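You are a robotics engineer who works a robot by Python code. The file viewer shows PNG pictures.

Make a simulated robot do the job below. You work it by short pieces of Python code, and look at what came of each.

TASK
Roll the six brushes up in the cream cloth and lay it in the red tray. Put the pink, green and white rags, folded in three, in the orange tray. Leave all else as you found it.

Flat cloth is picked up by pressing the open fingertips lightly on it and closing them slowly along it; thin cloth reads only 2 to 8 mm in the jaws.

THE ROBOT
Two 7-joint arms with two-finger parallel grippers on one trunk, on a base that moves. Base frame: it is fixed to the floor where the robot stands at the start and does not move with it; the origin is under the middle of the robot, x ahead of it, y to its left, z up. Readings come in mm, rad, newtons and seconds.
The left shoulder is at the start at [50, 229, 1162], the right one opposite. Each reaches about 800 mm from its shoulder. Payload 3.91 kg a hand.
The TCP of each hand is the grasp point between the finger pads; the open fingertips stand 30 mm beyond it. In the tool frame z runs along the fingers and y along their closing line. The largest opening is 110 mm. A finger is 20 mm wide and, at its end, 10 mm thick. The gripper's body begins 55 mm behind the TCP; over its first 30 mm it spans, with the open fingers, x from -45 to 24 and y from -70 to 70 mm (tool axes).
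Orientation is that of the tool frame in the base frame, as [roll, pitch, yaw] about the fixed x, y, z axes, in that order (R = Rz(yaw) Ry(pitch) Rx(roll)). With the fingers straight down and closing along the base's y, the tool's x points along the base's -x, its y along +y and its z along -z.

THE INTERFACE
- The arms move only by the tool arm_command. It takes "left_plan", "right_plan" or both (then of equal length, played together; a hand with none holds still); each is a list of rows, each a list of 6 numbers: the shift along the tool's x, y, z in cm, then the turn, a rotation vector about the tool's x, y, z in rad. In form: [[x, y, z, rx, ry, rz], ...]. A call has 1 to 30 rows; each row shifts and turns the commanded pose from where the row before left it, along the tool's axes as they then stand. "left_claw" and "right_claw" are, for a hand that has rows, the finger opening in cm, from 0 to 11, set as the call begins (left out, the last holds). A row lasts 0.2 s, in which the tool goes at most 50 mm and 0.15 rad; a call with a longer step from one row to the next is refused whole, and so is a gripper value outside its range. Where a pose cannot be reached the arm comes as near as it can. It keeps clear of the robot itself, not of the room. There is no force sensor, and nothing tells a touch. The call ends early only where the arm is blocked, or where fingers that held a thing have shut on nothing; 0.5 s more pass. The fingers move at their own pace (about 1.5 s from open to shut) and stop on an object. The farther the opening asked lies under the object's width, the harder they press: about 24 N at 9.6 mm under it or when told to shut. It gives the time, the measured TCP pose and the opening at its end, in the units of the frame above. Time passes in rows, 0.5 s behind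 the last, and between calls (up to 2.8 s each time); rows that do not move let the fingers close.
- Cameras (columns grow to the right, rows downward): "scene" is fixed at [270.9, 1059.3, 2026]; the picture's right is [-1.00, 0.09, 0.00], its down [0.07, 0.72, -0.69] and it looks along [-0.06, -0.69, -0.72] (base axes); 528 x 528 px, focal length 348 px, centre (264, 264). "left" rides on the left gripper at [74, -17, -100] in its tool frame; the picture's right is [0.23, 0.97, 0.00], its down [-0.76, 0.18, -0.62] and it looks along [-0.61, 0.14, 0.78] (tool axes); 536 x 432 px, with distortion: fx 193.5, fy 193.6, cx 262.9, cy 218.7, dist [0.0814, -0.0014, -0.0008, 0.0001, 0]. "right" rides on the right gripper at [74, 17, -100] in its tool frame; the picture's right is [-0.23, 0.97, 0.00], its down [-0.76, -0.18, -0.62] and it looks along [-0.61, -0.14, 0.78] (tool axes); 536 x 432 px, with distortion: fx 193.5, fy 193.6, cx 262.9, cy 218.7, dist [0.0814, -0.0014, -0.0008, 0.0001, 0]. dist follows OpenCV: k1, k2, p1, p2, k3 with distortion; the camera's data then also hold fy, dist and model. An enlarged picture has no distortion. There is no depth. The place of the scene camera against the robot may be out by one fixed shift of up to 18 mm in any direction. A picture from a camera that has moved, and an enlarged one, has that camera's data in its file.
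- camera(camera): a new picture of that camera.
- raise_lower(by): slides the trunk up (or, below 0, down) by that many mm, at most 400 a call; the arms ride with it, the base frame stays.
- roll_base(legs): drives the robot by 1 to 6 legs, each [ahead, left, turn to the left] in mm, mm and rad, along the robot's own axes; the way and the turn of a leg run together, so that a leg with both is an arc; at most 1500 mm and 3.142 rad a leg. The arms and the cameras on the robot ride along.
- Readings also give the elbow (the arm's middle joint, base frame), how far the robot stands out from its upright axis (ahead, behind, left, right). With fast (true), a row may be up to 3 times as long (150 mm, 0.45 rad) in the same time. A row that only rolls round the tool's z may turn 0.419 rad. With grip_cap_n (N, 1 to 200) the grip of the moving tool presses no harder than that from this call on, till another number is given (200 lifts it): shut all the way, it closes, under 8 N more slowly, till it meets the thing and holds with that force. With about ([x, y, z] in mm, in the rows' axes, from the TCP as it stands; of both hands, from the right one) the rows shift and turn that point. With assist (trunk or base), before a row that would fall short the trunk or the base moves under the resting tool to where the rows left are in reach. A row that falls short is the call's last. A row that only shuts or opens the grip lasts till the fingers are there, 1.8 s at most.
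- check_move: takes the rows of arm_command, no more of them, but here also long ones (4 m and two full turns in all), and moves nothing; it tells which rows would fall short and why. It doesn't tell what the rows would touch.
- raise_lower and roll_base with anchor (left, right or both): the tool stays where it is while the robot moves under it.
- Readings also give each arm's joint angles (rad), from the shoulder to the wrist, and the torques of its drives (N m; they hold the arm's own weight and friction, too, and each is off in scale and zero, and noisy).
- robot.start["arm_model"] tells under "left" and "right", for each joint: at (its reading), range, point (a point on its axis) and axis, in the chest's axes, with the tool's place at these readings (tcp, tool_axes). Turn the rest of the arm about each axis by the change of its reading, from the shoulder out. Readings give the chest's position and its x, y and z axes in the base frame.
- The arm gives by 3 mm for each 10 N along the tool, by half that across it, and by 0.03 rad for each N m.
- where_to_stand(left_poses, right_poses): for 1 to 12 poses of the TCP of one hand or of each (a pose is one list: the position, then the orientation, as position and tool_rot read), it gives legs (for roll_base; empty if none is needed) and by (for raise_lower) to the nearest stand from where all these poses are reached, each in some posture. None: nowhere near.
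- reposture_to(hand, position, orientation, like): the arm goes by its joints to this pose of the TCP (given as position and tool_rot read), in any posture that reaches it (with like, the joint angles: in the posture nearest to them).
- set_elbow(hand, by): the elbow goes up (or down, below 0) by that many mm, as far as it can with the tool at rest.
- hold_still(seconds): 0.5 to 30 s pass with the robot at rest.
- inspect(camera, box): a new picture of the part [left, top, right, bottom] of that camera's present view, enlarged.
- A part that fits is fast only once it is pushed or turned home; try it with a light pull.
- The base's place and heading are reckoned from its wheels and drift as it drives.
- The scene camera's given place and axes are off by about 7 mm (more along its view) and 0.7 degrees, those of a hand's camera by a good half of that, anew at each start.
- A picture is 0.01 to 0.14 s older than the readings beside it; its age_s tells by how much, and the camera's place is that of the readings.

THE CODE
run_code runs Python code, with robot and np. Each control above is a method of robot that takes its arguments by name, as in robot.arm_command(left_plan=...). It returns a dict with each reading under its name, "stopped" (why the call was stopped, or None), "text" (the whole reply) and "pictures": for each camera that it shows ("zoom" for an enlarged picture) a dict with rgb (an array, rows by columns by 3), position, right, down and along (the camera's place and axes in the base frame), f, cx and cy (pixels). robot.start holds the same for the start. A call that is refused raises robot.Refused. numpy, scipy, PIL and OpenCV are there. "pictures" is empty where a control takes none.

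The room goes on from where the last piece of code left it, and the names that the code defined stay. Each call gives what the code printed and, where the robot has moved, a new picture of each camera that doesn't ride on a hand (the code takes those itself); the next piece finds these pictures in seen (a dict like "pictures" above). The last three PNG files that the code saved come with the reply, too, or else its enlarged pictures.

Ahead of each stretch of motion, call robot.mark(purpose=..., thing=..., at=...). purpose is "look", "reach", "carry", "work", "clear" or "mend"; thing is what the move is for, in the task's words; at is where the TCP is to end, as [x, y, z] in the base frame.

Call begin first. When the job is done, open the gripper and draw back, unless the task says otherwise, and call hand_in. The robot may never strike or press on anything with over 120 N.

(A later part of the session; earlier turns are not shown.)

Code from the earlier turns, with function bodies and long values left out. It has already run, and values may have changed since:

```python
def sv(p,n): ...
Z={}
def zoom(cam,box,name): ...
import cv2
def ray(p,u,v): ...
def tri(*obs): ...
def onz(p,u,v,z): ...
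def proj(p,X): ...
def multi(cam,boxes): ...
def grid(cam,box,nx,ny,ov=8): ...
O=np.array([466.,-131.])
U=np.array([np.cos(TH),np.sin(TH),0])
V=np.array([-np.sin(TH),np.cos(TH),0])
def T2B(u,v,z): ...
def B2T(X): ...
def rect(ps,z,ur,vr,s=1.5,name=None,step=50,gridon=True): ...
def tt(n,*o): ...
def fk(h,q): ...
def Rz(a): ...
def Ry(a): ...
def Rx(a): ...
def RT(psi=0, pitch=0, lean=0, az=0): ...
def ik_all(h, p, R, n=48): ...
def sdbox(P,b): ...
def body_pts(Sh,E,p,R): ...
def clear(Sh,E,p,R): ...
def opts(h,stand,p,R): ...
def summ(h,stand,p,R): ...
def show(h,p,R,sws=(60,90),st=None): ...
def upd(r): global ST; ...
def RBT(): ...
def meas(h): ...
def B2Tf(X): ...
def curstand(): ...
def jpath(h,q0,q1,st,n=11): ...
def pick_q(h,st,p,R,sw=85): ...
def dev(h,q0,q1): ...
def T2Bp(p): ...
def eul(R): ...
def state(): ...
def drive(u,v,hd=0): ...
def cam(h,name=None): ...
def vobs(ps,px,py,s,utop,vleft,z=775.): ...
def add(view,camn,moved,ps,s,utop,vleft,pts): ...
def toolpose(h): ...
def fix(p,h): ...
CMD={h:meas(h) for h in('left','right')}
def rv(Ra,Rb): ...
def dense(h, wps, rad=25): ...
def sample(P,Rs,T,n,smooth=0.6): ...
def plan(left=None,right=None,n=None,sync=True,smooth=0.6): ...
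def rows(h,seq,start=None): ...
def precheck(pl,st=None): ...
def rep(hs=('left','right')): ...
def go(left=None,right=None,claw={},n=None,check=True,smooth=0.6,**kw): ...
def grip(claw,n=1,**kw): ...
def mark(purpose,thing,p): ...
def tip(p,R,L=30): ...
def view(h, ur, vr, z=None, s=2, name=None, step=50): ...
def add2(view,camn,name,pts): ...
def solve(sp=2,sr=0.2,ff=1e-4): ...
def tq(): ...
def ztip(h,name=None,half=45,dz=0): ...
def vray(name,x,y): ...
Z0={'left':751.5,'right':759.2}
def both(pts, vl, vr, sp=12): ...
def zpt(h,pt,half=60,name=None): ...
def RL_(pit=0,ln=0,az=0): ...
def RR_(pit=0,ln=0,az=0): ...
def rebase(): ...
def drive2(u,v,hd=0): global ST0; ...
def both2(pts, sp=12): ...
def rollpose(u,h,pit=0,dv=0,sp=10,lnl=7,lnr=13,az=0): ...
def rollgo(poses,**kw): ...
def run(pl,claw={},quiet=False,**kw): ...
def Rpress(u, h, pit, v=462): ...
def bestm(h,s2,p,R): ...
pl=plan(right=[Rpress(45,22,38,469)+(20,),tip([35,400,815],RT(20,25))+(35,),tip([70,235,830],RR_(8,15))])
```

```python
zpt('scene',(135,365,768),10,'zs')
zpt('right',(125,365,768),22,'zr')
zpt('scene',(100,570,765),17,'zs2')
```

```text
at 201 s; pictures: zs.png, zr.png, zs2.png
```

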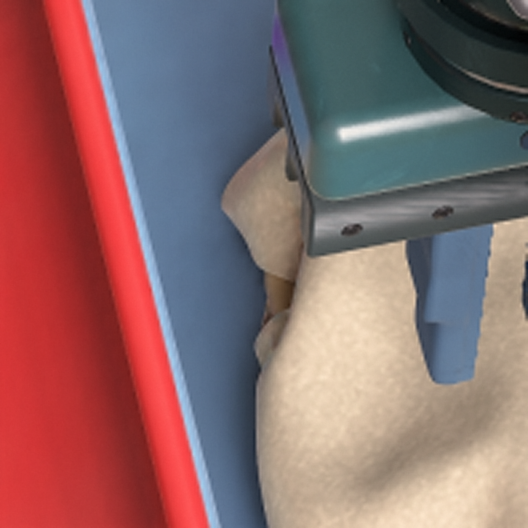

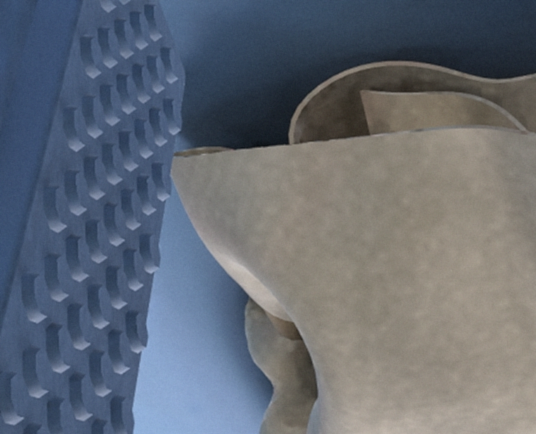

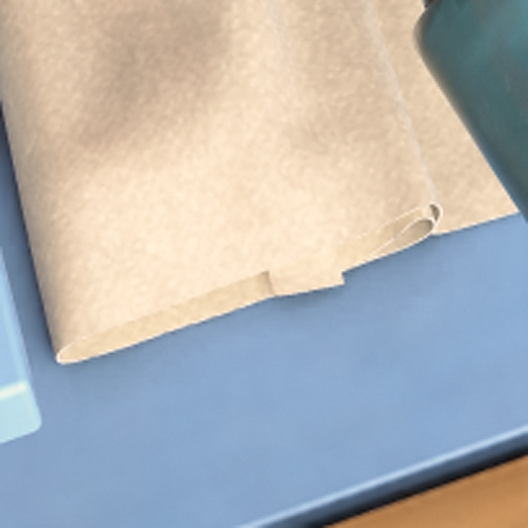

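```python
from PIL import Image, ImageEnhance
def big(p,box,name,g=0.6):
    im=Image.fromarray(p['rgb']).crop(box);im=im.resize((im.width*4,im.height*4),Image.BICUBIC);a=(np.array(im)/255.)**g*255
    Image.fromarray(a.astype(np.uint8)).save(name+'.png')
big(Z['zs'],(200,110,380,400),'b1',0.8)
big(Z['zr'],(150,130,400,434),'b2',0.7)
q=zpt('left',(135,375,768),25,'zl')
```

```text
at 201 s; pictures: b1.png, b2.png, zl.png
```

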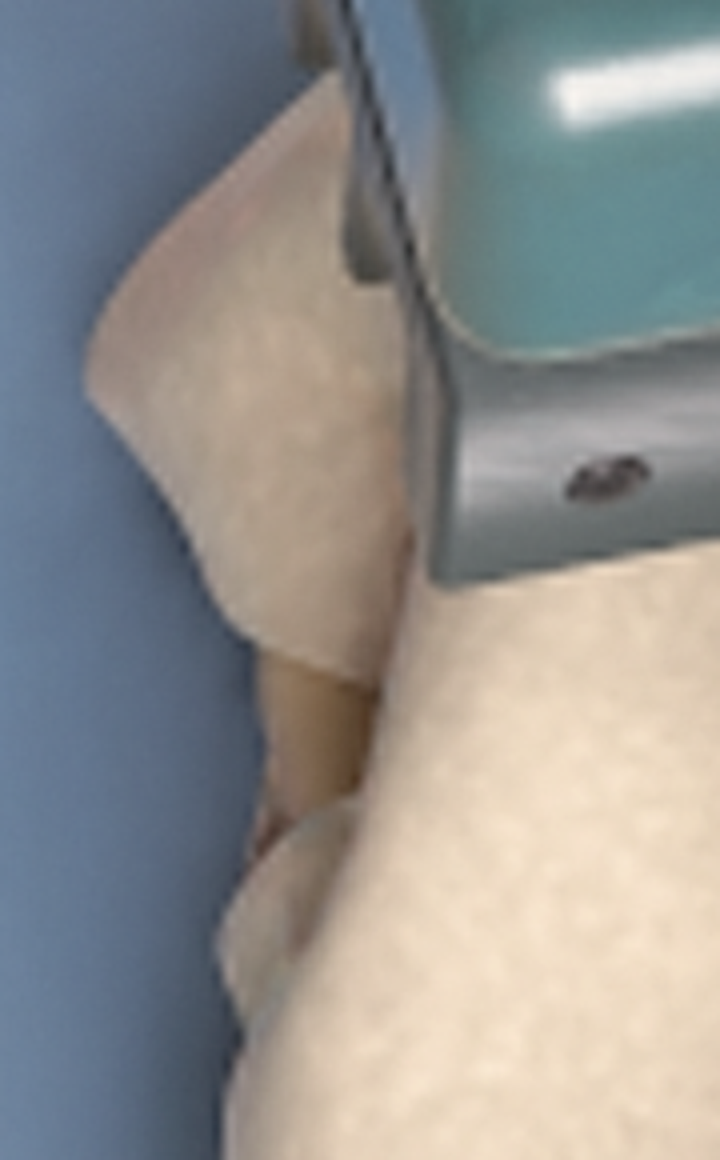

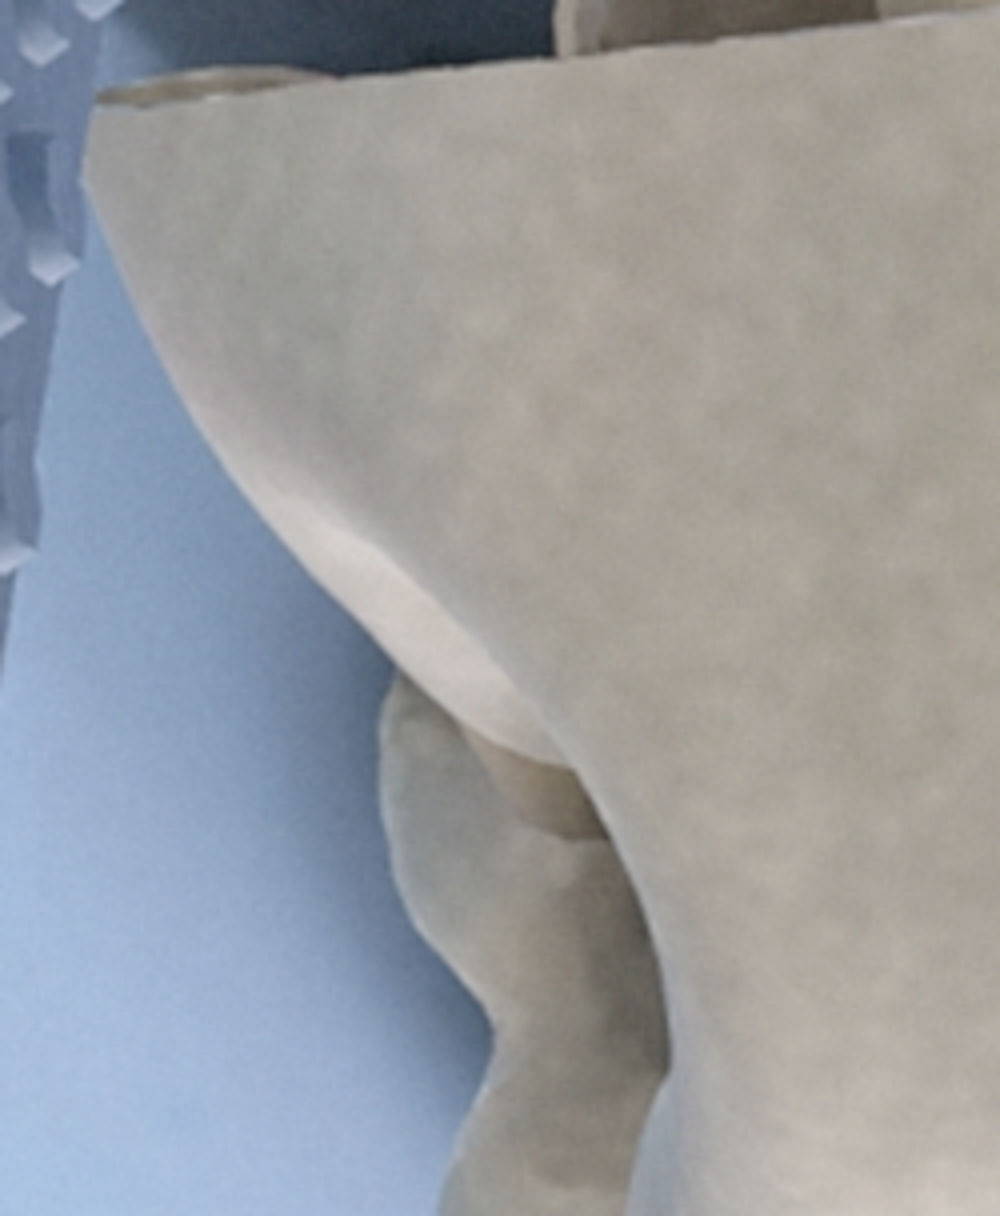

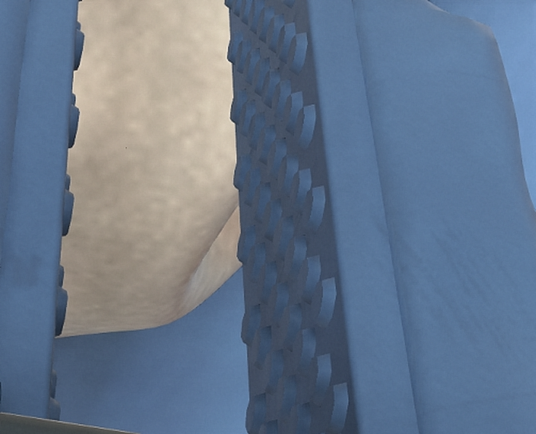

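```python
tt('point',(Z['zs'],222,200),(Z['zr'],172,157))
tt('brush',(Z['zs'],278,293),(Z['zr'],285,328))
view('right',(0,220),(290,480),z=762,s=4,name='vr')
for nm,(x,y) in dict(far=(57,357),near=(440,215),tail=(520,212),tab=(275,297)).items(): print(nm,B2T(onz(Z['zs2'],x,y,757)))
```

```text
point [512.9 237.1 770.4] T [138.8 344.2 770.4] [4.0, 4.0]
brush [495.3 271.3 778.3] T [130.4 381.7 778.3] [4.1, 4.1]
far [154.5 568.1 757. ]
near [ 57.  564.4 757. ]
tail [ 38.1 570.5 757. ]
tab [100.8 571.2 757. ]
at 201 s; pictures: vr.png
```

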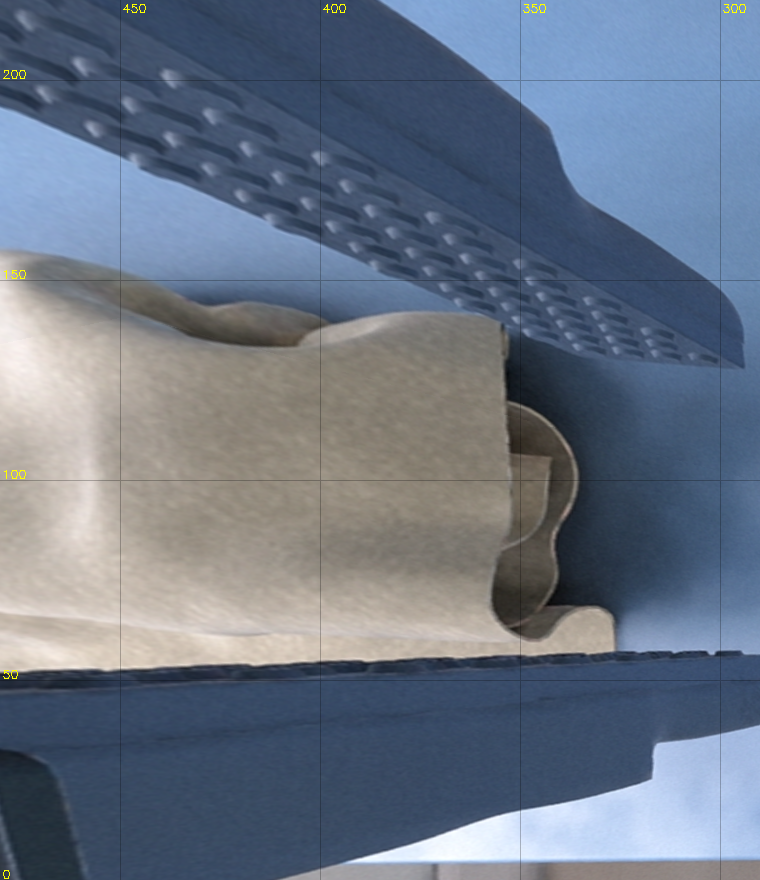

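```python
mark('mend','cream cloth with the brushes',[108,464,786])
go(left=[tip([104,464,808],RL_(2))+(6,),tip([108,464,790],RL_(0))+(10,),tip([108,464,755.5],RL_(0))+(12,)],claw={'left':108},grip_cap_n=13)
cam('left','l'); view('left',(0,220),(330,560),z=760,s=3,name='vl')
```

```text
left 10 rows; min clearance (36, 'shelf', 4, 70) min margin 0.35 end q [ 0.94  0.49 -1.41  1.77  1.   -1.54 -0.32]
 t203.0 left [107.4 464.2 785.8] err [-0.6  0.2  0.3] [ 0.1  0.  -0.2] w 108.1 q [ 0.94  0.49 -1.41  1.77  1.   -1.54 -0.32] Ez 997 zc 1162
at 203 s; pictures: scene, l.png, vl.png
```

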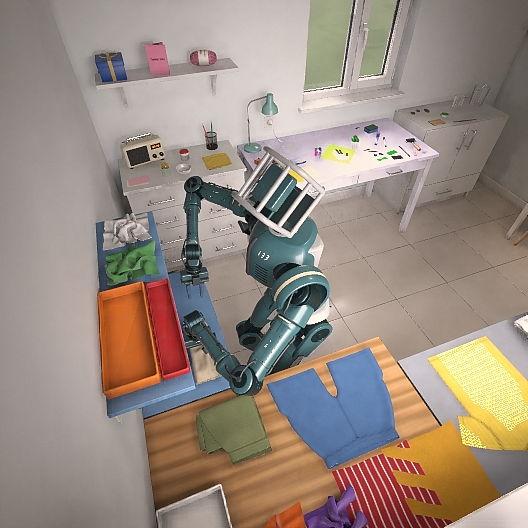

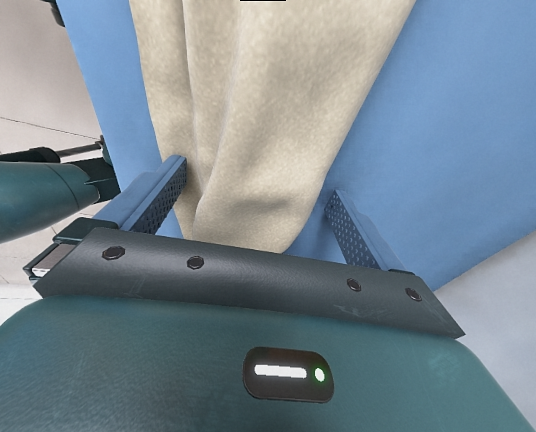

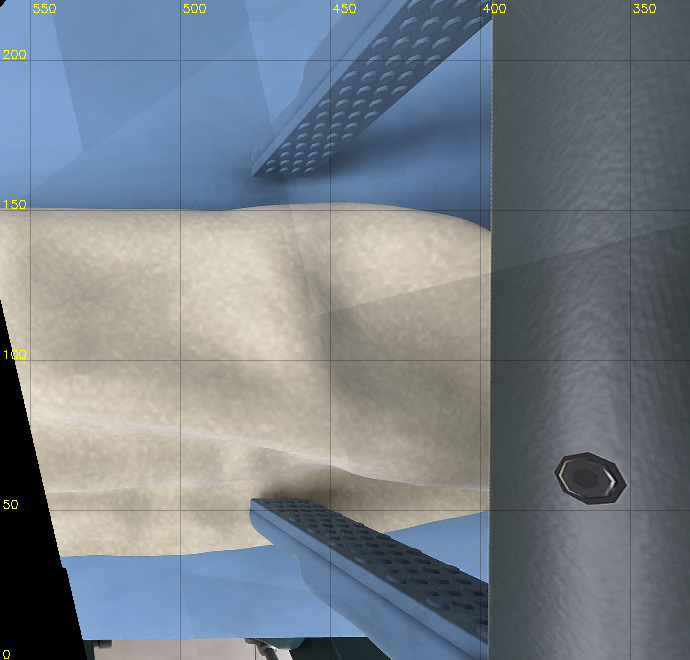

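```python
mark('work','cream cloth with the brushes',[140,464,786])
go(left=[tip([140,464,755.5],RL_(0))+(5,)],claw={'left':51},n=7,grip_cap_n=13)
cam('left','l'); view('scene',(0,190),(290,640),z=760,s=3,name='vs'); view('right',(0,220),(290,480),z=762,s=4,name='vr')
```

```text
left 7 rows; min clearance (75, 'shelf', 6, 70) min margin 0.47 end q [ 0.96  0.45 -1.38  1.65  1.02 -1.52 -0.4 ]
 t204.8 left [140.1 464.6 786. ] err [0.1 0.6 0.5] [-0.1 -0.1 -0.2] w 68.7 q [ 0.97  0.45 -1.39  1.65  1.03 -1.52 -0.41] Ez 1002 zc 1162
at 206 s; pictures: scene, l.png, vs.png, vr.png
```

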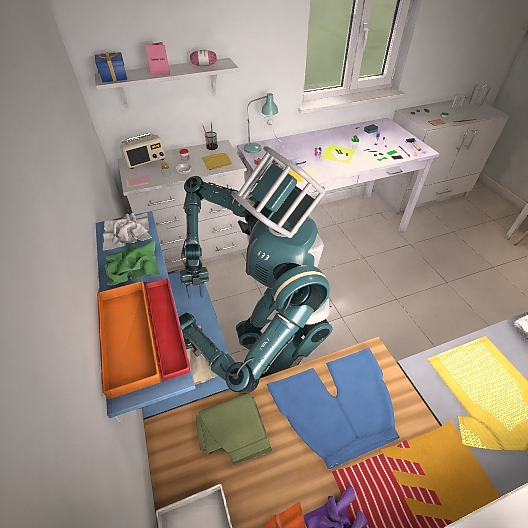

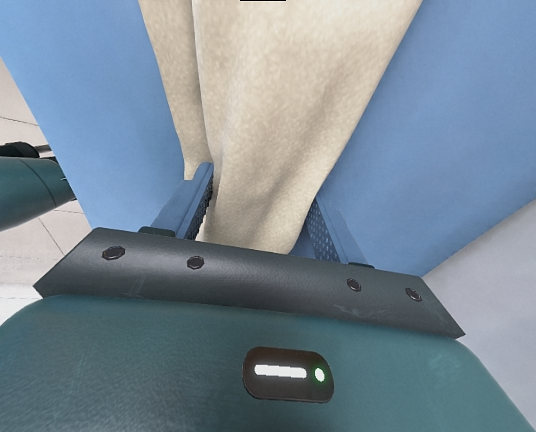

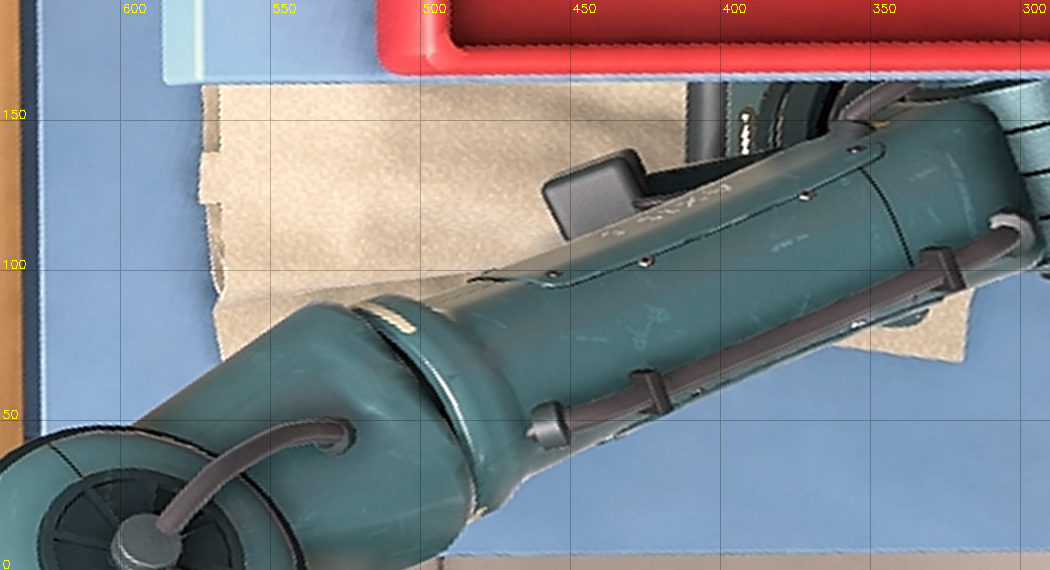

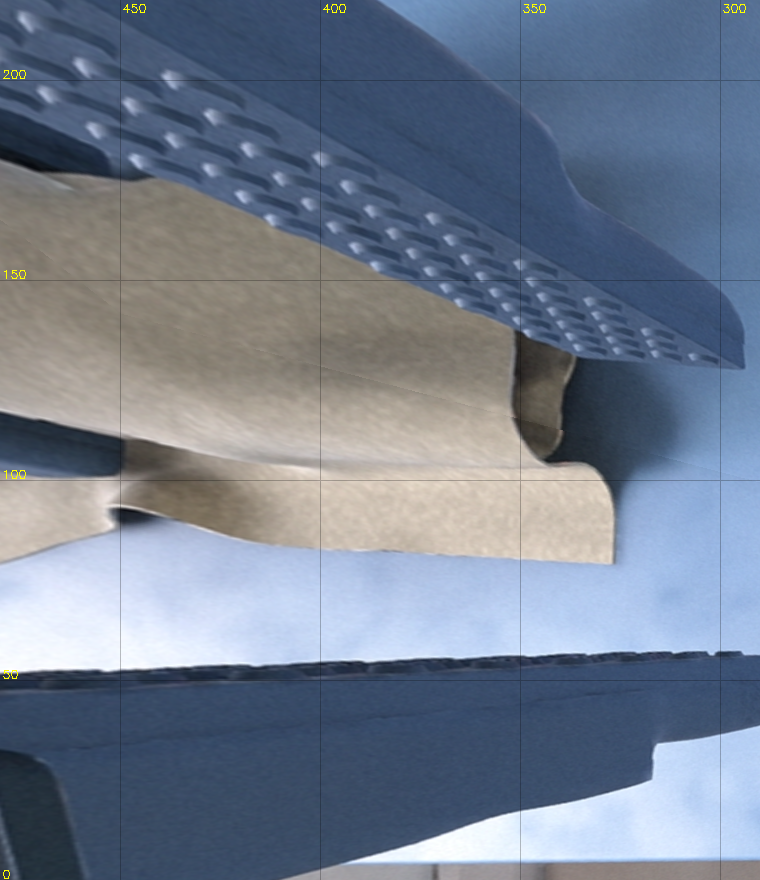

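```python
r=robot.camera(camera='left');print(r['text'][:900]);print([k for k in r])
cam('left','l'); cam('right','r'); view('left',(40,220),(390,560),z=760,s=4,name='vl')
```

```text
taken
['stopped', 'text', 'taken', 'pictures']
at 208 s; pictures: l.png, r.png, vl.png
```

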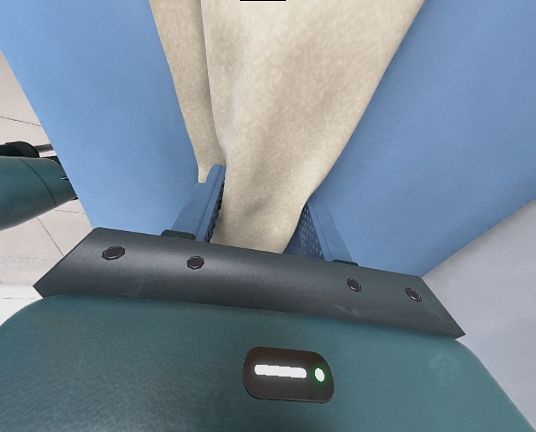

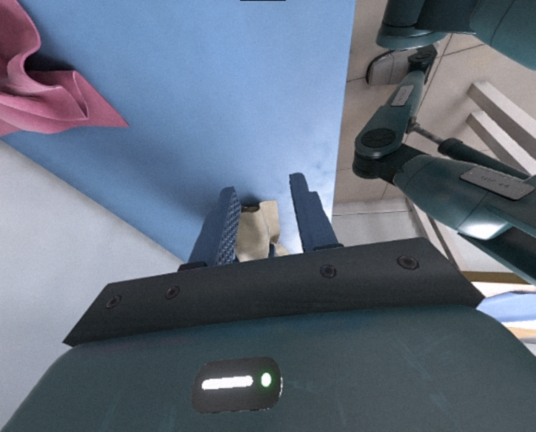

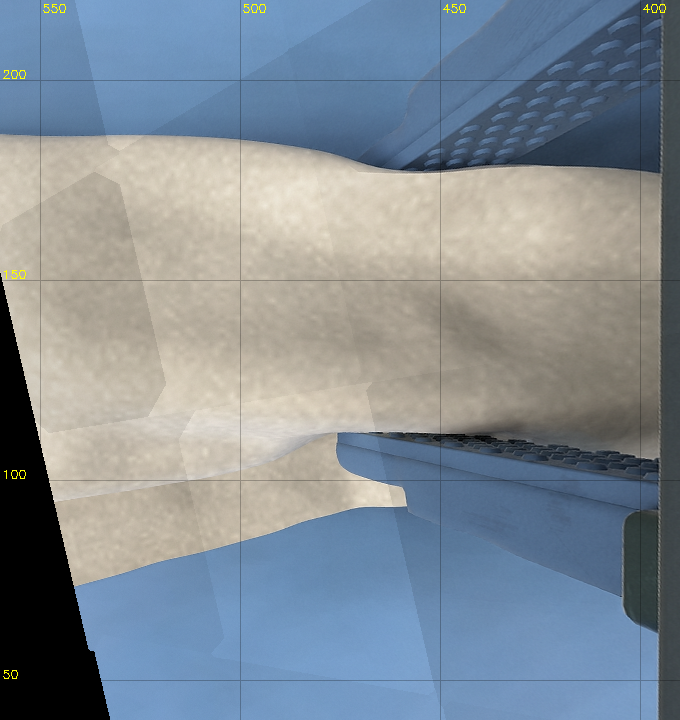

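```python
for u0 in (-284,-330,-360):
  s2=[u0,389,0,1162];print(u0)
  print('  press',[bestm('right',s2,*Rpress(u,-2,pit,464)) for u,pit in ((95,55),(75,48),(50,40))], 'left',bestm('left',s2,*tip([140,464,755],RL_(0))))
  print('  ends',bestm('left',s2,*tip([140,575,752],RL_(0))),bestm('right',s2,*tip([140,340,759],RR_(0))))
  for zc in (1162,1283):
    s2[3]=zc
    for h,v,F in (('left',575,RL_),('right',340,RR_)):
      print('  up',zc,h,[bestm(h,s2,*tip([55,v,z],F(10))) for z in (820,900,1000,1100,1200,1280)])
    for h,v,F in (('left',675,RL_),('right',440,RR_)):
      print('  tray',zc,h,[bestm(h,s2,*tip([u,v,z],F(pit))) for u,z,pit in ((230,1280,15),(186,1170,0),(186,1170,15),(186,1170,35))])
```

```text
-284
  press ['0.44/ 25/ 26', '0.39/ 25/ 49', '0.32/ 80/ 65'] left 0.73/ 95/ 38
  ends 0.76/ 95/ 59 0.72/ 95/ 32
  up 1162 left ['0.21/ 60/ 86', '0.11/ 65/ 68', '0.12/ 75/ 35', '0.26/ 90/ 46', '0.32/110/133', '0.18/110/211']
  up 1162 right ['0.39/ 80/ 63', '0.31/ 80/ 39', '0.32/ 90/ 35', '0.44/110/ 46', '0.45/125/133', '0.31/130/211']
  tray 1162 left ['0.34/115/ 96', '0.31/115/ 72', '0.43/105/ 76', '0.47/ 85/ 63']
  tray 1162 right ['0.20/125/ 96', '0.33/125/ 72', '0.45/120/ 76', '0.52/120/ 63']
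  up 1283 left ['0.48/ 50/ 86', '0.28/ 55/ 68', '0.13/ 65/ 35', '0.11/ 75/ 46', '0.22/ 90/133', '0.38/105/211']
  up 1283 right ['0.65/ 80/ 73', '0.46/ 75/ 68', '0.33/ 80/ 35', '0.31/ 90/ 46', '0.41/105/133', '0.50/120/211']
  tray 1283 left ['0.49/105/ 96', '0.47/105/ 72', '0.55/100/ 76', '0.29/ 65/ 63']
  tray 1283 right ['0.40/115/ 96', '0.44/110/ 72', '0.51/105/ 76', '0.52/110/ 63']
-330
  press ['0.45/ 45/ 26', '0.44/ 35/ 49', '0.39/ 75/ 65'] left 0.76/ 95/ 54
  ends 0.79/ 95/ 65 0.71/ 90/ 57
  up 1162 left ['0.36/ 70/ 86', '0.28/ 75/ 68', '0.28/ 85/ 35', '0.41/100/ 46', '0.37/110/133', '0.24/115/211']
  up 1162 right ['0.54/ 85/ 86', '0.46/ 90/ 68', '0.47/100/ 35', '0.58/120/ 46', '0.47/125/133', '0.32/130/211']
  tray 1162 left ['0.32/120/ 96', '0.30/115/ 72', '0.47/105/ 76', '0.62/ 95/ 63']
  tray 1162 right ['   --    ', '0.22/120/ 72', '0.39/115/ 76', '0.50/115/ 63']
  up 1283 left ['0.62/ 65/ 86', '0.43/ 65/ 68', '0.29/ 75/ 35', '0.27/ 80/ 46', '0.37/ 95/133', '0.45/110/211']
  up 1283 right ['0.75/ 85/ 86', '0.60/ 85/ 68', '0.47/ 90/ 35', '0.45/ 95/ 46', '0.55/115/133', '0.52/125/211']
  tray 1283 left ['0.49/105/ 96', '0.46/110/ 72', '0.61/100/ 76', '0.46/ 75/ 63']
  tray 1283 right ['0.31/105/ 96', '0.36/105/ 72', '0.46/100/ 76', '0.52/105/ 63']
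-360
  press ['0.44/ 55/ 26', '0.45/ 55/ 49', '0.44/ 70/ 65'] left 0.73/ 90/ 66
  ends 0.79/ 95/ 68 0.66/ 85/ 66
  up 1162 left ['0.47/ 75/ 86', '0.39/ 80/ 68', '0.40/ 90/ 35', '0.52/110/ 46', '0.38/115/133', '0.25/120/211']
  up 1162 right ['0.64/ 95/ 86', '0.56/ 95/ 68', '0.57/105/ 35', '0.63/120/ 46', '0.47/125/133', '0.33/135/211']
  tray 1162 left ['0.30/120/ 96', '0.31/120/ 72', '0.47/105/ 76', '0.66/ 95/ 63']
  tray 1162 right ['   --    ', '   --    ', '0.33/105/ 76', '0.47/110/ 63']
  up 1283 left ['0.72/ 75/ 86', '0.54/ 75/ 68', '0.41/ 80/ 35', '0.39/ 90/ 46', '0.48/105/133', '0.45/110/211']
  up 1283 right ['0.77/ 85/ 86', '0.70/ 90/ 68', '0.58/ 95/ 35', '0.56/105/ 46', '0.65/120/133', '0.55/125/211']
  tray 1283 left ['0.50/110/ 96', '0.48/110/ 72', '0.61/100/ 76', '0.58/ 80/ 63']
  tray 1283 right ['0.20/100/ 96', '0.28/ 95/ 72', '0.42/ 95/ 76', '0.51/100/ 63']
at 208 s; pictures: none, as the robot has not moved
```

```python
mark('reach','loose end of the cream cloth',Rpress(88,14,55,464)[0])
keep=CMD['left'];ST0=curstand();r=upd(robot.roll_base(legs=[[-50,0,0]],anchor='left'));rebase();CMD['left']=keep
print(r['stopped'],np.round(curstand(),1));rep()
pl=plan(right=[tip([25,370,815],RT(25,35)),Rpress(55,30,52,464)+(35,),Rpress(86,14,55,464)+(18,)]);precheck(pl)
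print(robot.check_move(right_plan=rows('right',pl['right']))['text'][:300])
```

```text
None [-333.8  388.4   -0.3 1161.6]
 t209.3 left [139.3 463.9 786.9] err [-0.7 -0.1  1.4] [ 0.  -0.   0.1] w 52.7 q [ 1.02  0.38 -1.36  1.44  1.06 -1.49 -0.54] Ez 1009 zc 1162
 t209.3 right [ 15.  227.2 860.1] err [-0.7  0.3  1.6] [0.  0.1 0.1] w 40.5 q [ 1.57  0.97 -2.04  2.24  1.18 -0.93 -0.23] Ez 1152 zc 1162
right 15 rows; min clearance (43, 'table', 14, 65) min margin 0.20 end q [ 0.87  0.02 -1.78  1.65 -0.1  -1.64  1.77]
every row is in reach
at 210 s; pictures: scene
```

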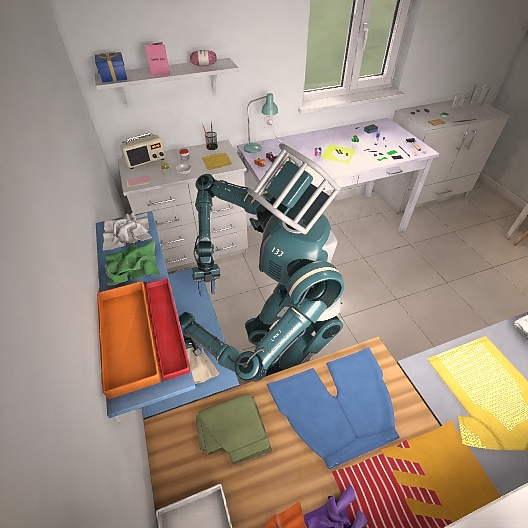

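```python
run(pl,claw={'right':98})
cam('right','r'); view('right',(40,160),(370,560),z=760,s=4,name='vr'); view('left',(40,220),(390,560),z=754,s=4,name='vl')
```

```text
t213.4 right [ 66.3 464.4 800.2] err [-0.9  0.4  1.6] [0.  0.1 0.2] w 98.3 q [ 0.93  0.01 -1.84  1.66 -0.04 -1.65  1.83] Ez 971 zc 1162
at 213 s; pictures: scene, r.png, vr.png, vl.png
```

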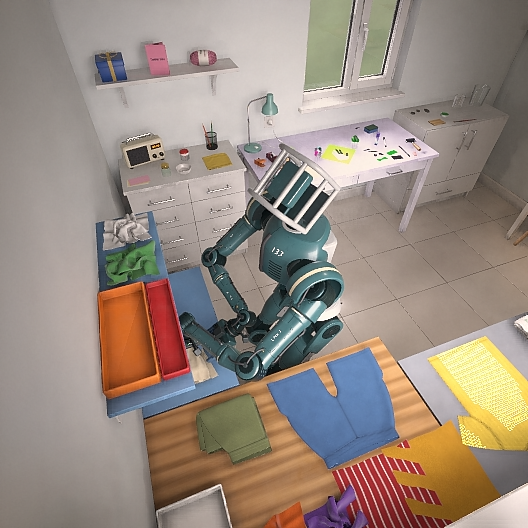

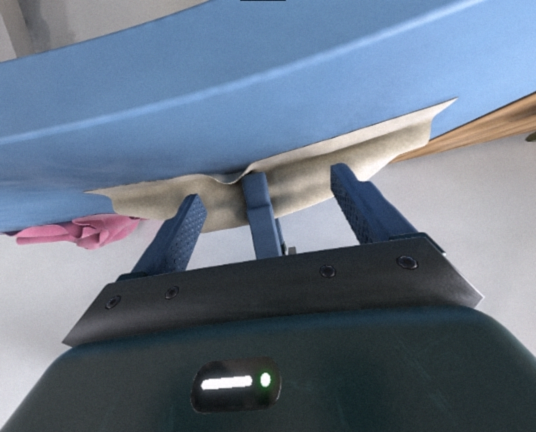

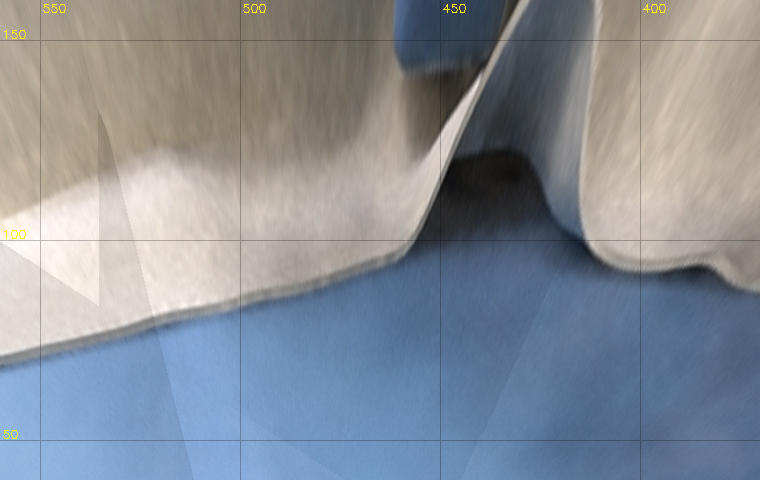

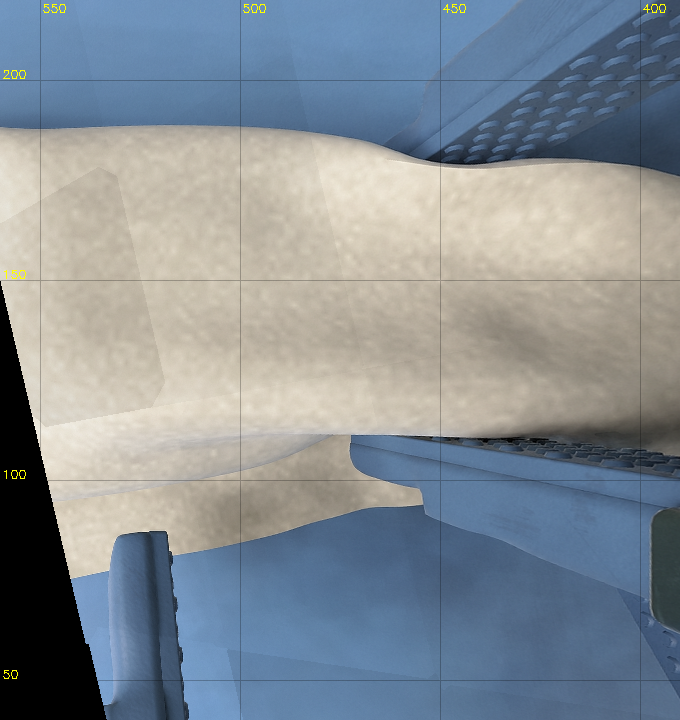

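```python
p=fix(robot.inspect(camera='right',box=[70,130,290,290])['pictures']['zoom'],'right');Z['a']=p;sv(p,'a.png')
p=fix(robot.inspect(camera='right',box=[250,80,480,250])['pictures']['zoom'],'right');Z['b']=p;sv(p,'b.png')
print(B2T(p['position']))
def onu(p,x,y,u):
    o,d=ray(p,x,y);oT=B2Tf(o);dT=B2Tf(o+d*100)-oT;return (oT+dT*(u-oT[0])/dT[0]).round(1)
```

```text
[-58.8 481.  797.8]
at 213 s; pictures: a.png, b.png
```

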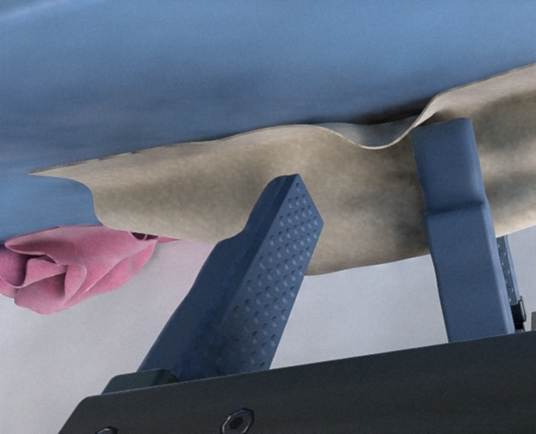

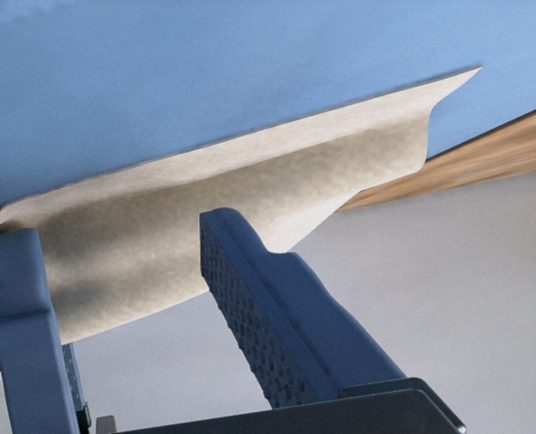

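```python
def Rp(u,h,pit,v=464,az=0):
    R=RT(0,pit,0,az);return tip(np.array([u,v,Z0['right']+h])-R[:,0]*10,R)
mark('work','cream cloth',Rp(68,-2.3,47)[0])
go(right=[Rp(96,4,55,464,3)+(8,),Rp(96.5,-2.6,55,464,3)+(4,)])
cam('right','r0')
go(left=[CMD['left']],right=[Rp(70,-2.6,48,464,1)+(5,)],claw={'left':56})
cam('right','r'); view('left',(40,220),(390,560),z=754,s=4,name='vl')
```

```text
right 4 rows; min clearance (25, 'table', 3, 70) min margin 0.40 end q [ 0.91  0.04 -1.84  1.61 -0.07 -1.54  1.81]
 t214.4 right [ 76.7 463.9 784.9] err [-1.   0.9  2.9] [-0.  -0.1  0.1] w 98.3 q [ 0.93  0.03 -1.86  1.62 -0.06 -1.55  1.82] Ez 970 zc 1162
left 5 rows; min clearance (75, 'shelf', 4, 70) min margin 0.51 end q [ 1.01  0.37 -1.35  1.43  1.06 -1.5  -0.54]
right 5 rows; min clearance (31, 'table', 0, 70) min margin 0.40 end q [ 0.93  0.02 -1.84  1.67  0.08 -1.61  1.83]
 t215.9 left [138.3 463.5 787.1] err [-1.7 -0.5  1.6] [ 0.   0.1 -0. ] w 56.4 q [ 1.01  0.38 -1.36  1.44  1.06 -1.49 -0.54] Ez 1009 zc 1162
 t215.9 right [ 54.8 464.2 787. ] err [0.4 0.5 2.9] [-0.2 -0.5  0.4] w 98.3 q [ 0.92  0.02 -1.81  1.67  0.06 -1.61  1.79] Ez 969 zc 1162
at 216 s; pictures: scene, r0.png, r.png, vl.png
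```

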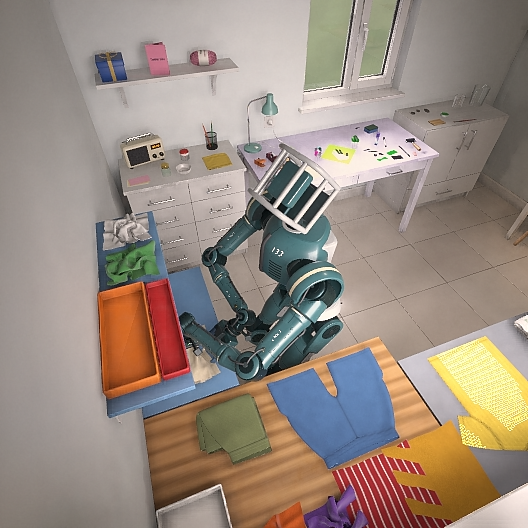

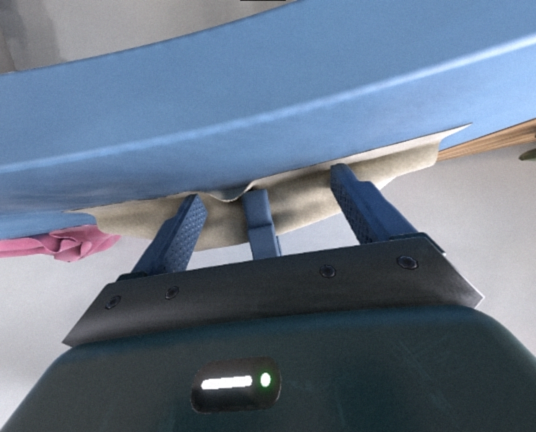

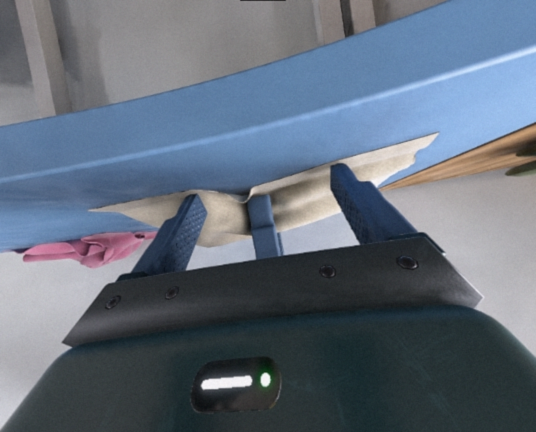

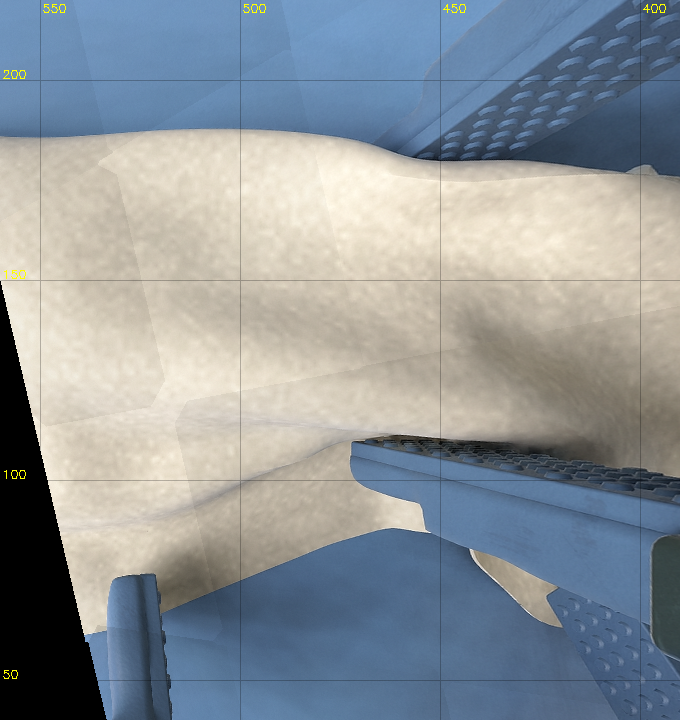

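```python
def side(h,u,vr,zr,s=4,name='side'):
    # rectified view onto the plane u=const, seen from the robot: left = +v, up = +z
    p=fix(robot.camera(camera=h)['pictures'][h],h)
    G=np.array([T2B(u,v,z) for z in np.linspace(*zr,7) for v in np.linspace(*vr,9)]);px=proj(p,G)
    W,H=(528,528) if h=='scene' else (536,432)
    l,t=np.clip(px.min(0)-4,0,[W-20,H-20]);r_,b=np.clip(px.max(0)+4,20,[W,H])
    nx=int(np.clip(np.ceil((r_-l)/140),1,4));ny=int(np.clip(np.ceil((b-t)/110),1,3))
    ps=[fix(q,h) for q in grid(h,[l,t,r_,b],nx,ny)]
    Hh=int((zr[1]-zr[0])*s);Ww=int((vr[1]-vr[0])*s)
    VV,ZZ=np.meshgrid(vr[1]-(np.arange(Ww)+.5)/s,zr[1]-(np.arange(Hh)+.5)/s)
    X=np.array([O[0],O[1],0])+u*U+VV[...,None]*V+ZZ[...,None]*np.array([0,0,1.])
    out=np.zeros((Hh,Ww,3),np.uint8);best=np.full((Hh,Ww),-1.)
    for p in ps:
        Xc=X-p['position'];a=Xc@p['along'];mx=(Xc@p['right']/a*p['f']+p['cx']).astype(np.float32);my=(Xc@p['down']/a*p.get('fy',p['f'])+p['cy']).astype(np.float32)
        hh,w=p['rgb'].shape[:2];m=np.minimum(np.minimum(mx,w-1-mx),np.minimum(my,hh-1-my));m[a<=0]=-1
        im=cv2.remap(p['rgb'],mx,my,cv2.INTER_CUBIC);k=(m>best)&(m>=0);out[k]=im[k];best[k]=m[k]
    ov=out.copy();st=20 if zr[1]-zr[0]<150 else 50
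    for z in range(int(np.ceil(zr[0]/st))*st,int(zr[1]),st):
        y=int((zr[1]-z)*s);cv2.line(ov,(0,y),(Ww,y),(0,0,0),1);cv2.putText(out,str(z),(2,y-2),0,0.4,(255,255,0),1);cv2.putText(ov,str(z),(2,y-2),0,0.4,(255,255,0),1)
    for v in range(int(np.ceil(vr[0]/50))*50,int(vr[1]),50):
        x=int((vr[1]-v)*s);cv2.line(ov,(x,0),(x,Hh),(0,0,0),1);cv2.putText(out,str(v),(x+2,12),0,0.4,(255,255,0),1);cv2.putText(ov,str(v),(x+2,12),0,0.4,(255,255,0),1)
    Image.fromarray(cv2.addWeighted(out,0.75,ov,0.25,0)).save(name+'.png')
side('right',140,(300,620),(725,835),s=3.5)
view('scene',(0,190),(290,640),z=760,s=3,name='vs')
```

```text
at 216 s; pictures: side.png, vs.png
```

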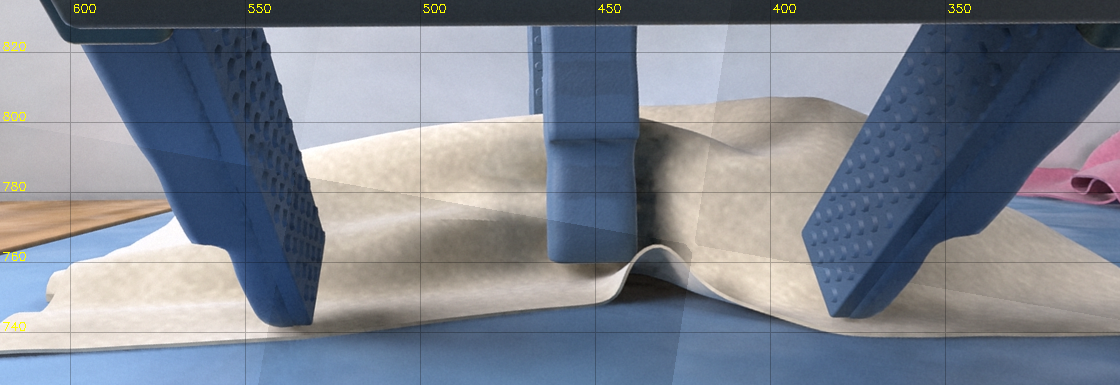

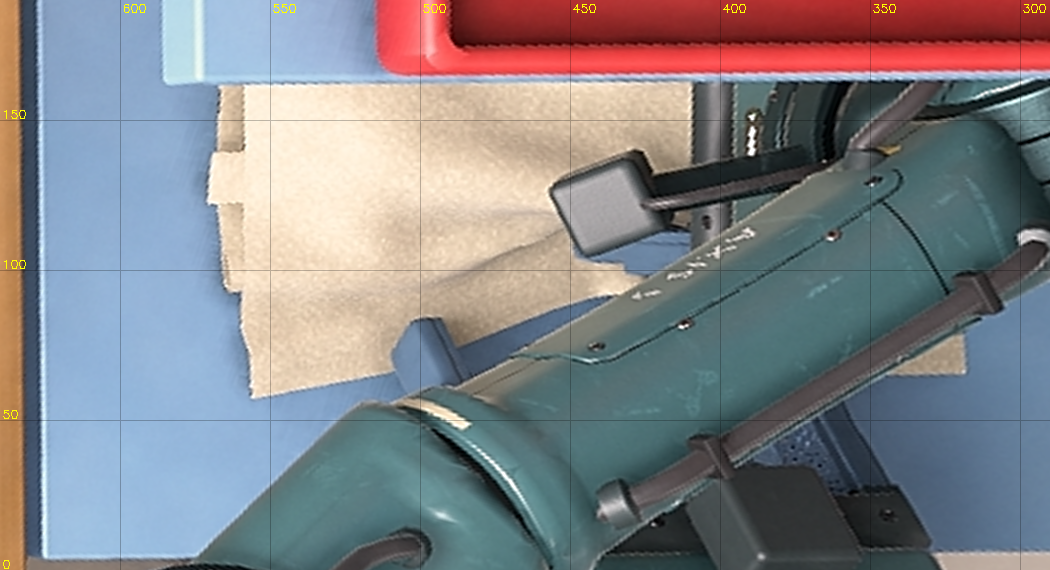

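```python
mark('reach','right end of the rolled cloth',[140,320,835])
pl=plan(right=[Rp(62,22,44,464)+(18,),tip([50,385,810],RT(25,28))+(35,),tip([110,315,815],RR_(5,10))+(35,),tip([138,312,806],RR_(0,10))+(20,)]);precheck(pl)
pl['left']=[CMD['left']]*len(pl['right'])
run(pl,claw={'left':51,'right':100})
cam('right','r'); view('right',(50,220),(290,450),z=765,s=4,name='vr'); zpt('right',(140,350,778),50,'zr')
```

```text
right 16 rows; min clearance (27, 'shelf', 15, 80) min margin 0.31 end q [ 1.18  0.51 -1.47  1.57  1.32 -1.33 -0.53]
 t220.0 right [138.1 308.  837.6] err [0.1 1.3 2.1] [0.3 0.  0.4] w 101.0 q [ 1.35  0.51 -1.71  1.57  1.47 -1.18 -0.51] Ez 1099 zc 1162
 t220.0 left [139.5 463.7 787.2] err [-0.5 -0.3  1.7] [-0.   0.1  0.1] w 49.3 q [ 1.02  0.38 -1.36  1.44  1.06 -1.5  -0.54] Ez 1010 zc 1162
at 220 s; pictures: scene, r.png, vr.png, zr.png
```

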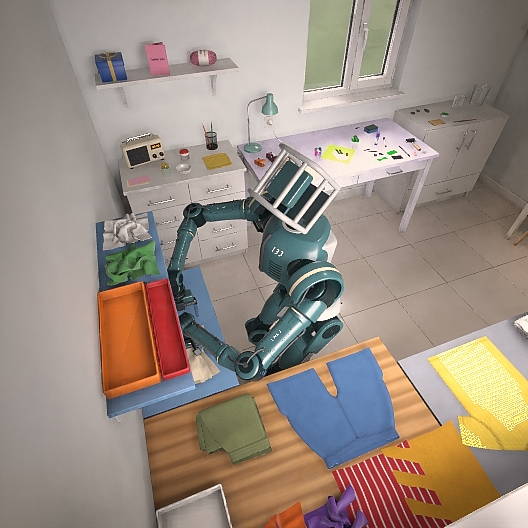

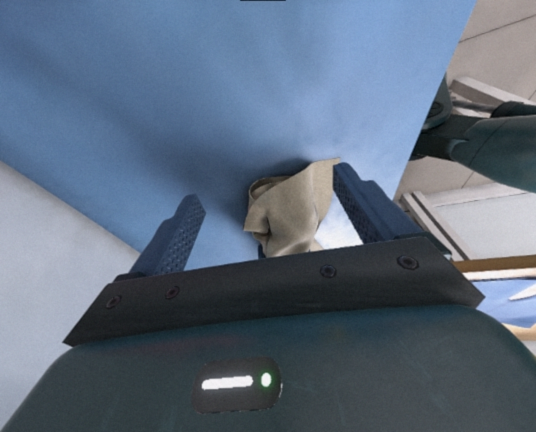

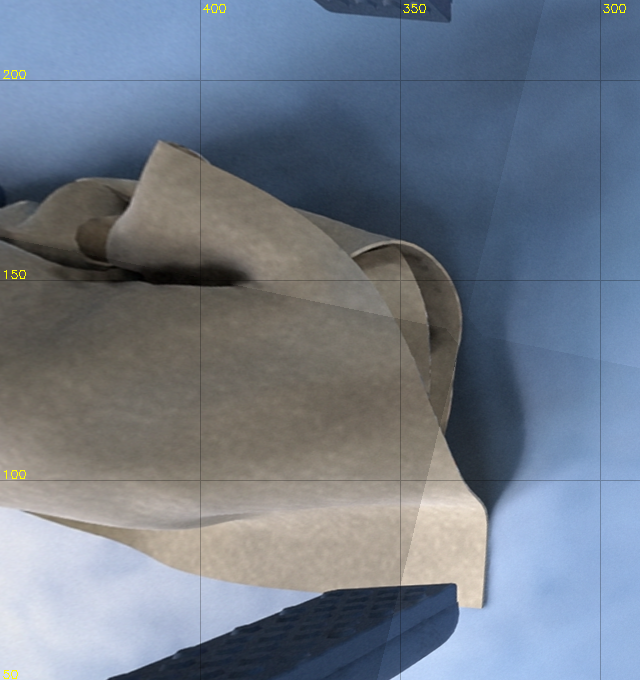

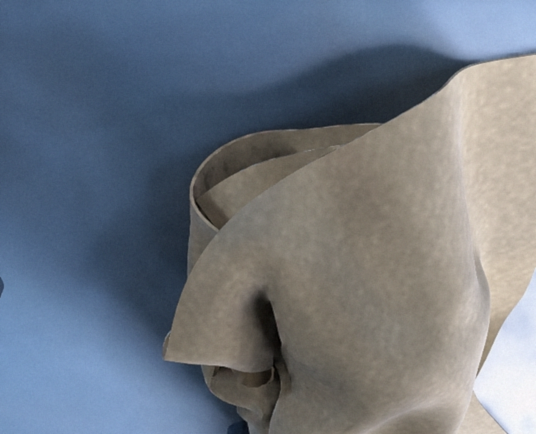

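```python
zpt('scene',(150,375,795),16,'zs')
p=fix(robot.inspect(camera='right',box=[225,185,315,258])['pictures']['zoom'],'right');Z['a']=p
im=np.array(Image.fromarray(p['rgb']).resize((1072,868),Image.BICUBIC));Image.fromarray(((im/255.)**0.7*255).astype(np.uint8)).save('a.png');print(p['rgb'].shape)
```

```text
(434, 536, 3)
at 220 s; pictures: zs.png, a.png
```

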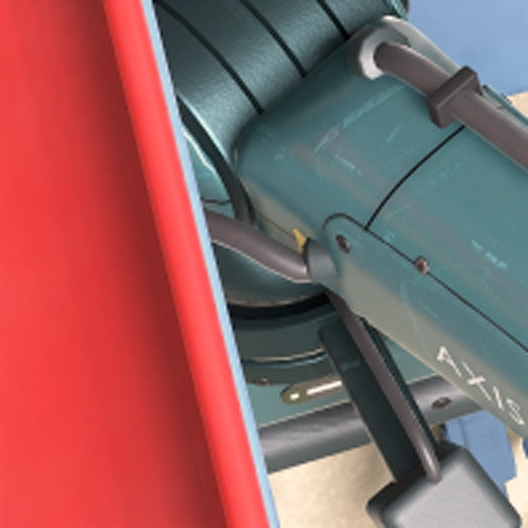

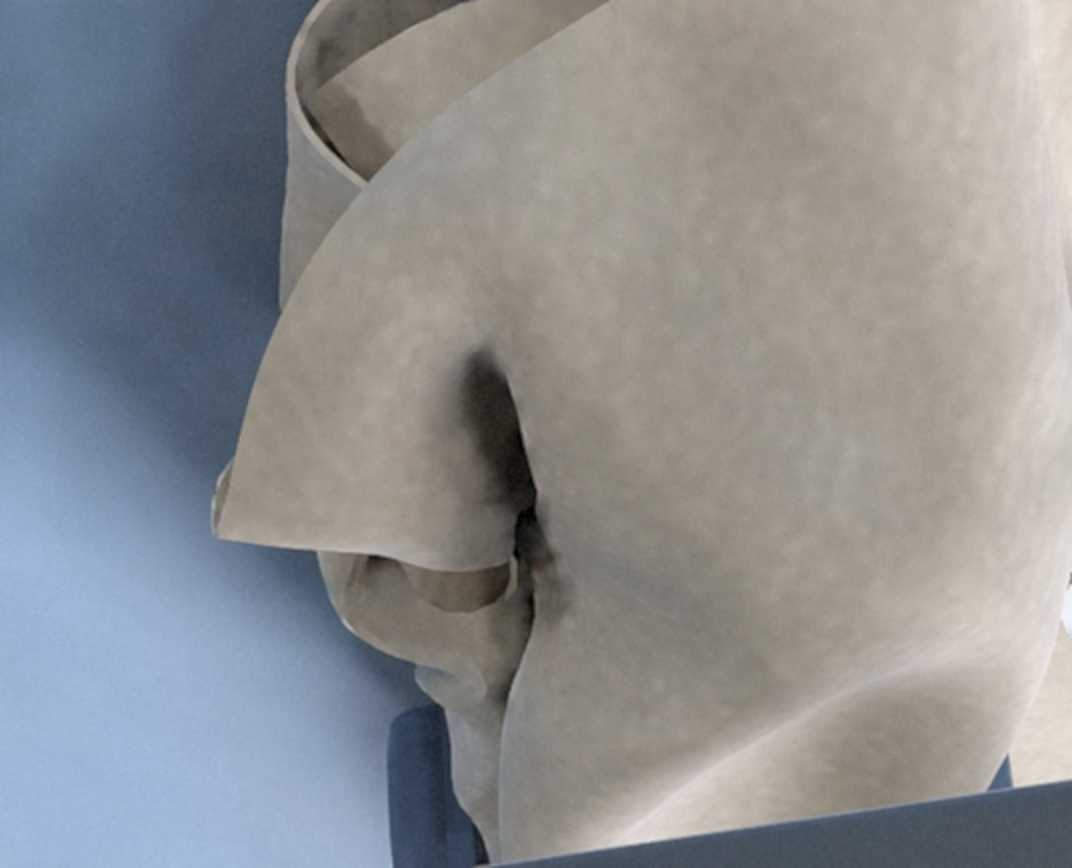

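```python
Z['a0']=Z['a']
mark('mend','cream cloth caught on a brush tip',[168,332,845])
go(left=[CMD['left']],right=[tip([168,340,816],RR_(0,16))+(9,)],claw={'right':46,'left':40},n=5)
p=zpt('right',(162,372,798),38,'a')
im=np.array(Image.fromarray(p['rgb']).resize((1072,868),Image.BICUBIC));Image.fromarray(((im/255.)**0.7*255).astype(np.uint8)).save('a.png');cam('right','r');cam('left','l')
```

```text
left 5 rows; min clearance (75, 'shelf', 4, 70) min margin 0.51 end q [ 1.01  0.37 -1.35  1.43  1.06 -1.5  -0.54]
right 5 rows; min clearance (15, 'shelf', 4, 90) min margin 0.82 end q [ 1.34  0.44 -1.65  1.43  1.55 -1.13 -0.62]
 t221.4 left [139.4 463.6 787.6] err [-0.6 -0.4  2.1] [ 0.  -0.   0.1] w 38.8 q [ 1.02  0.38 -1.36  1.44  1.06 -1.5  -0.54] Ez 1010 zc 1162
 t221.4 right [167.8 333.1 845.8] err [-0.2  1.4  1. ] [-0.2  0.   0.4] w 45.9 q [ 1.33  0.44 -1.64  1.42  1.54 -1.14 -0.62] Ez 1092 zc 1162
at 223 s; pictures: scene, a.png, r.png, l.png
```

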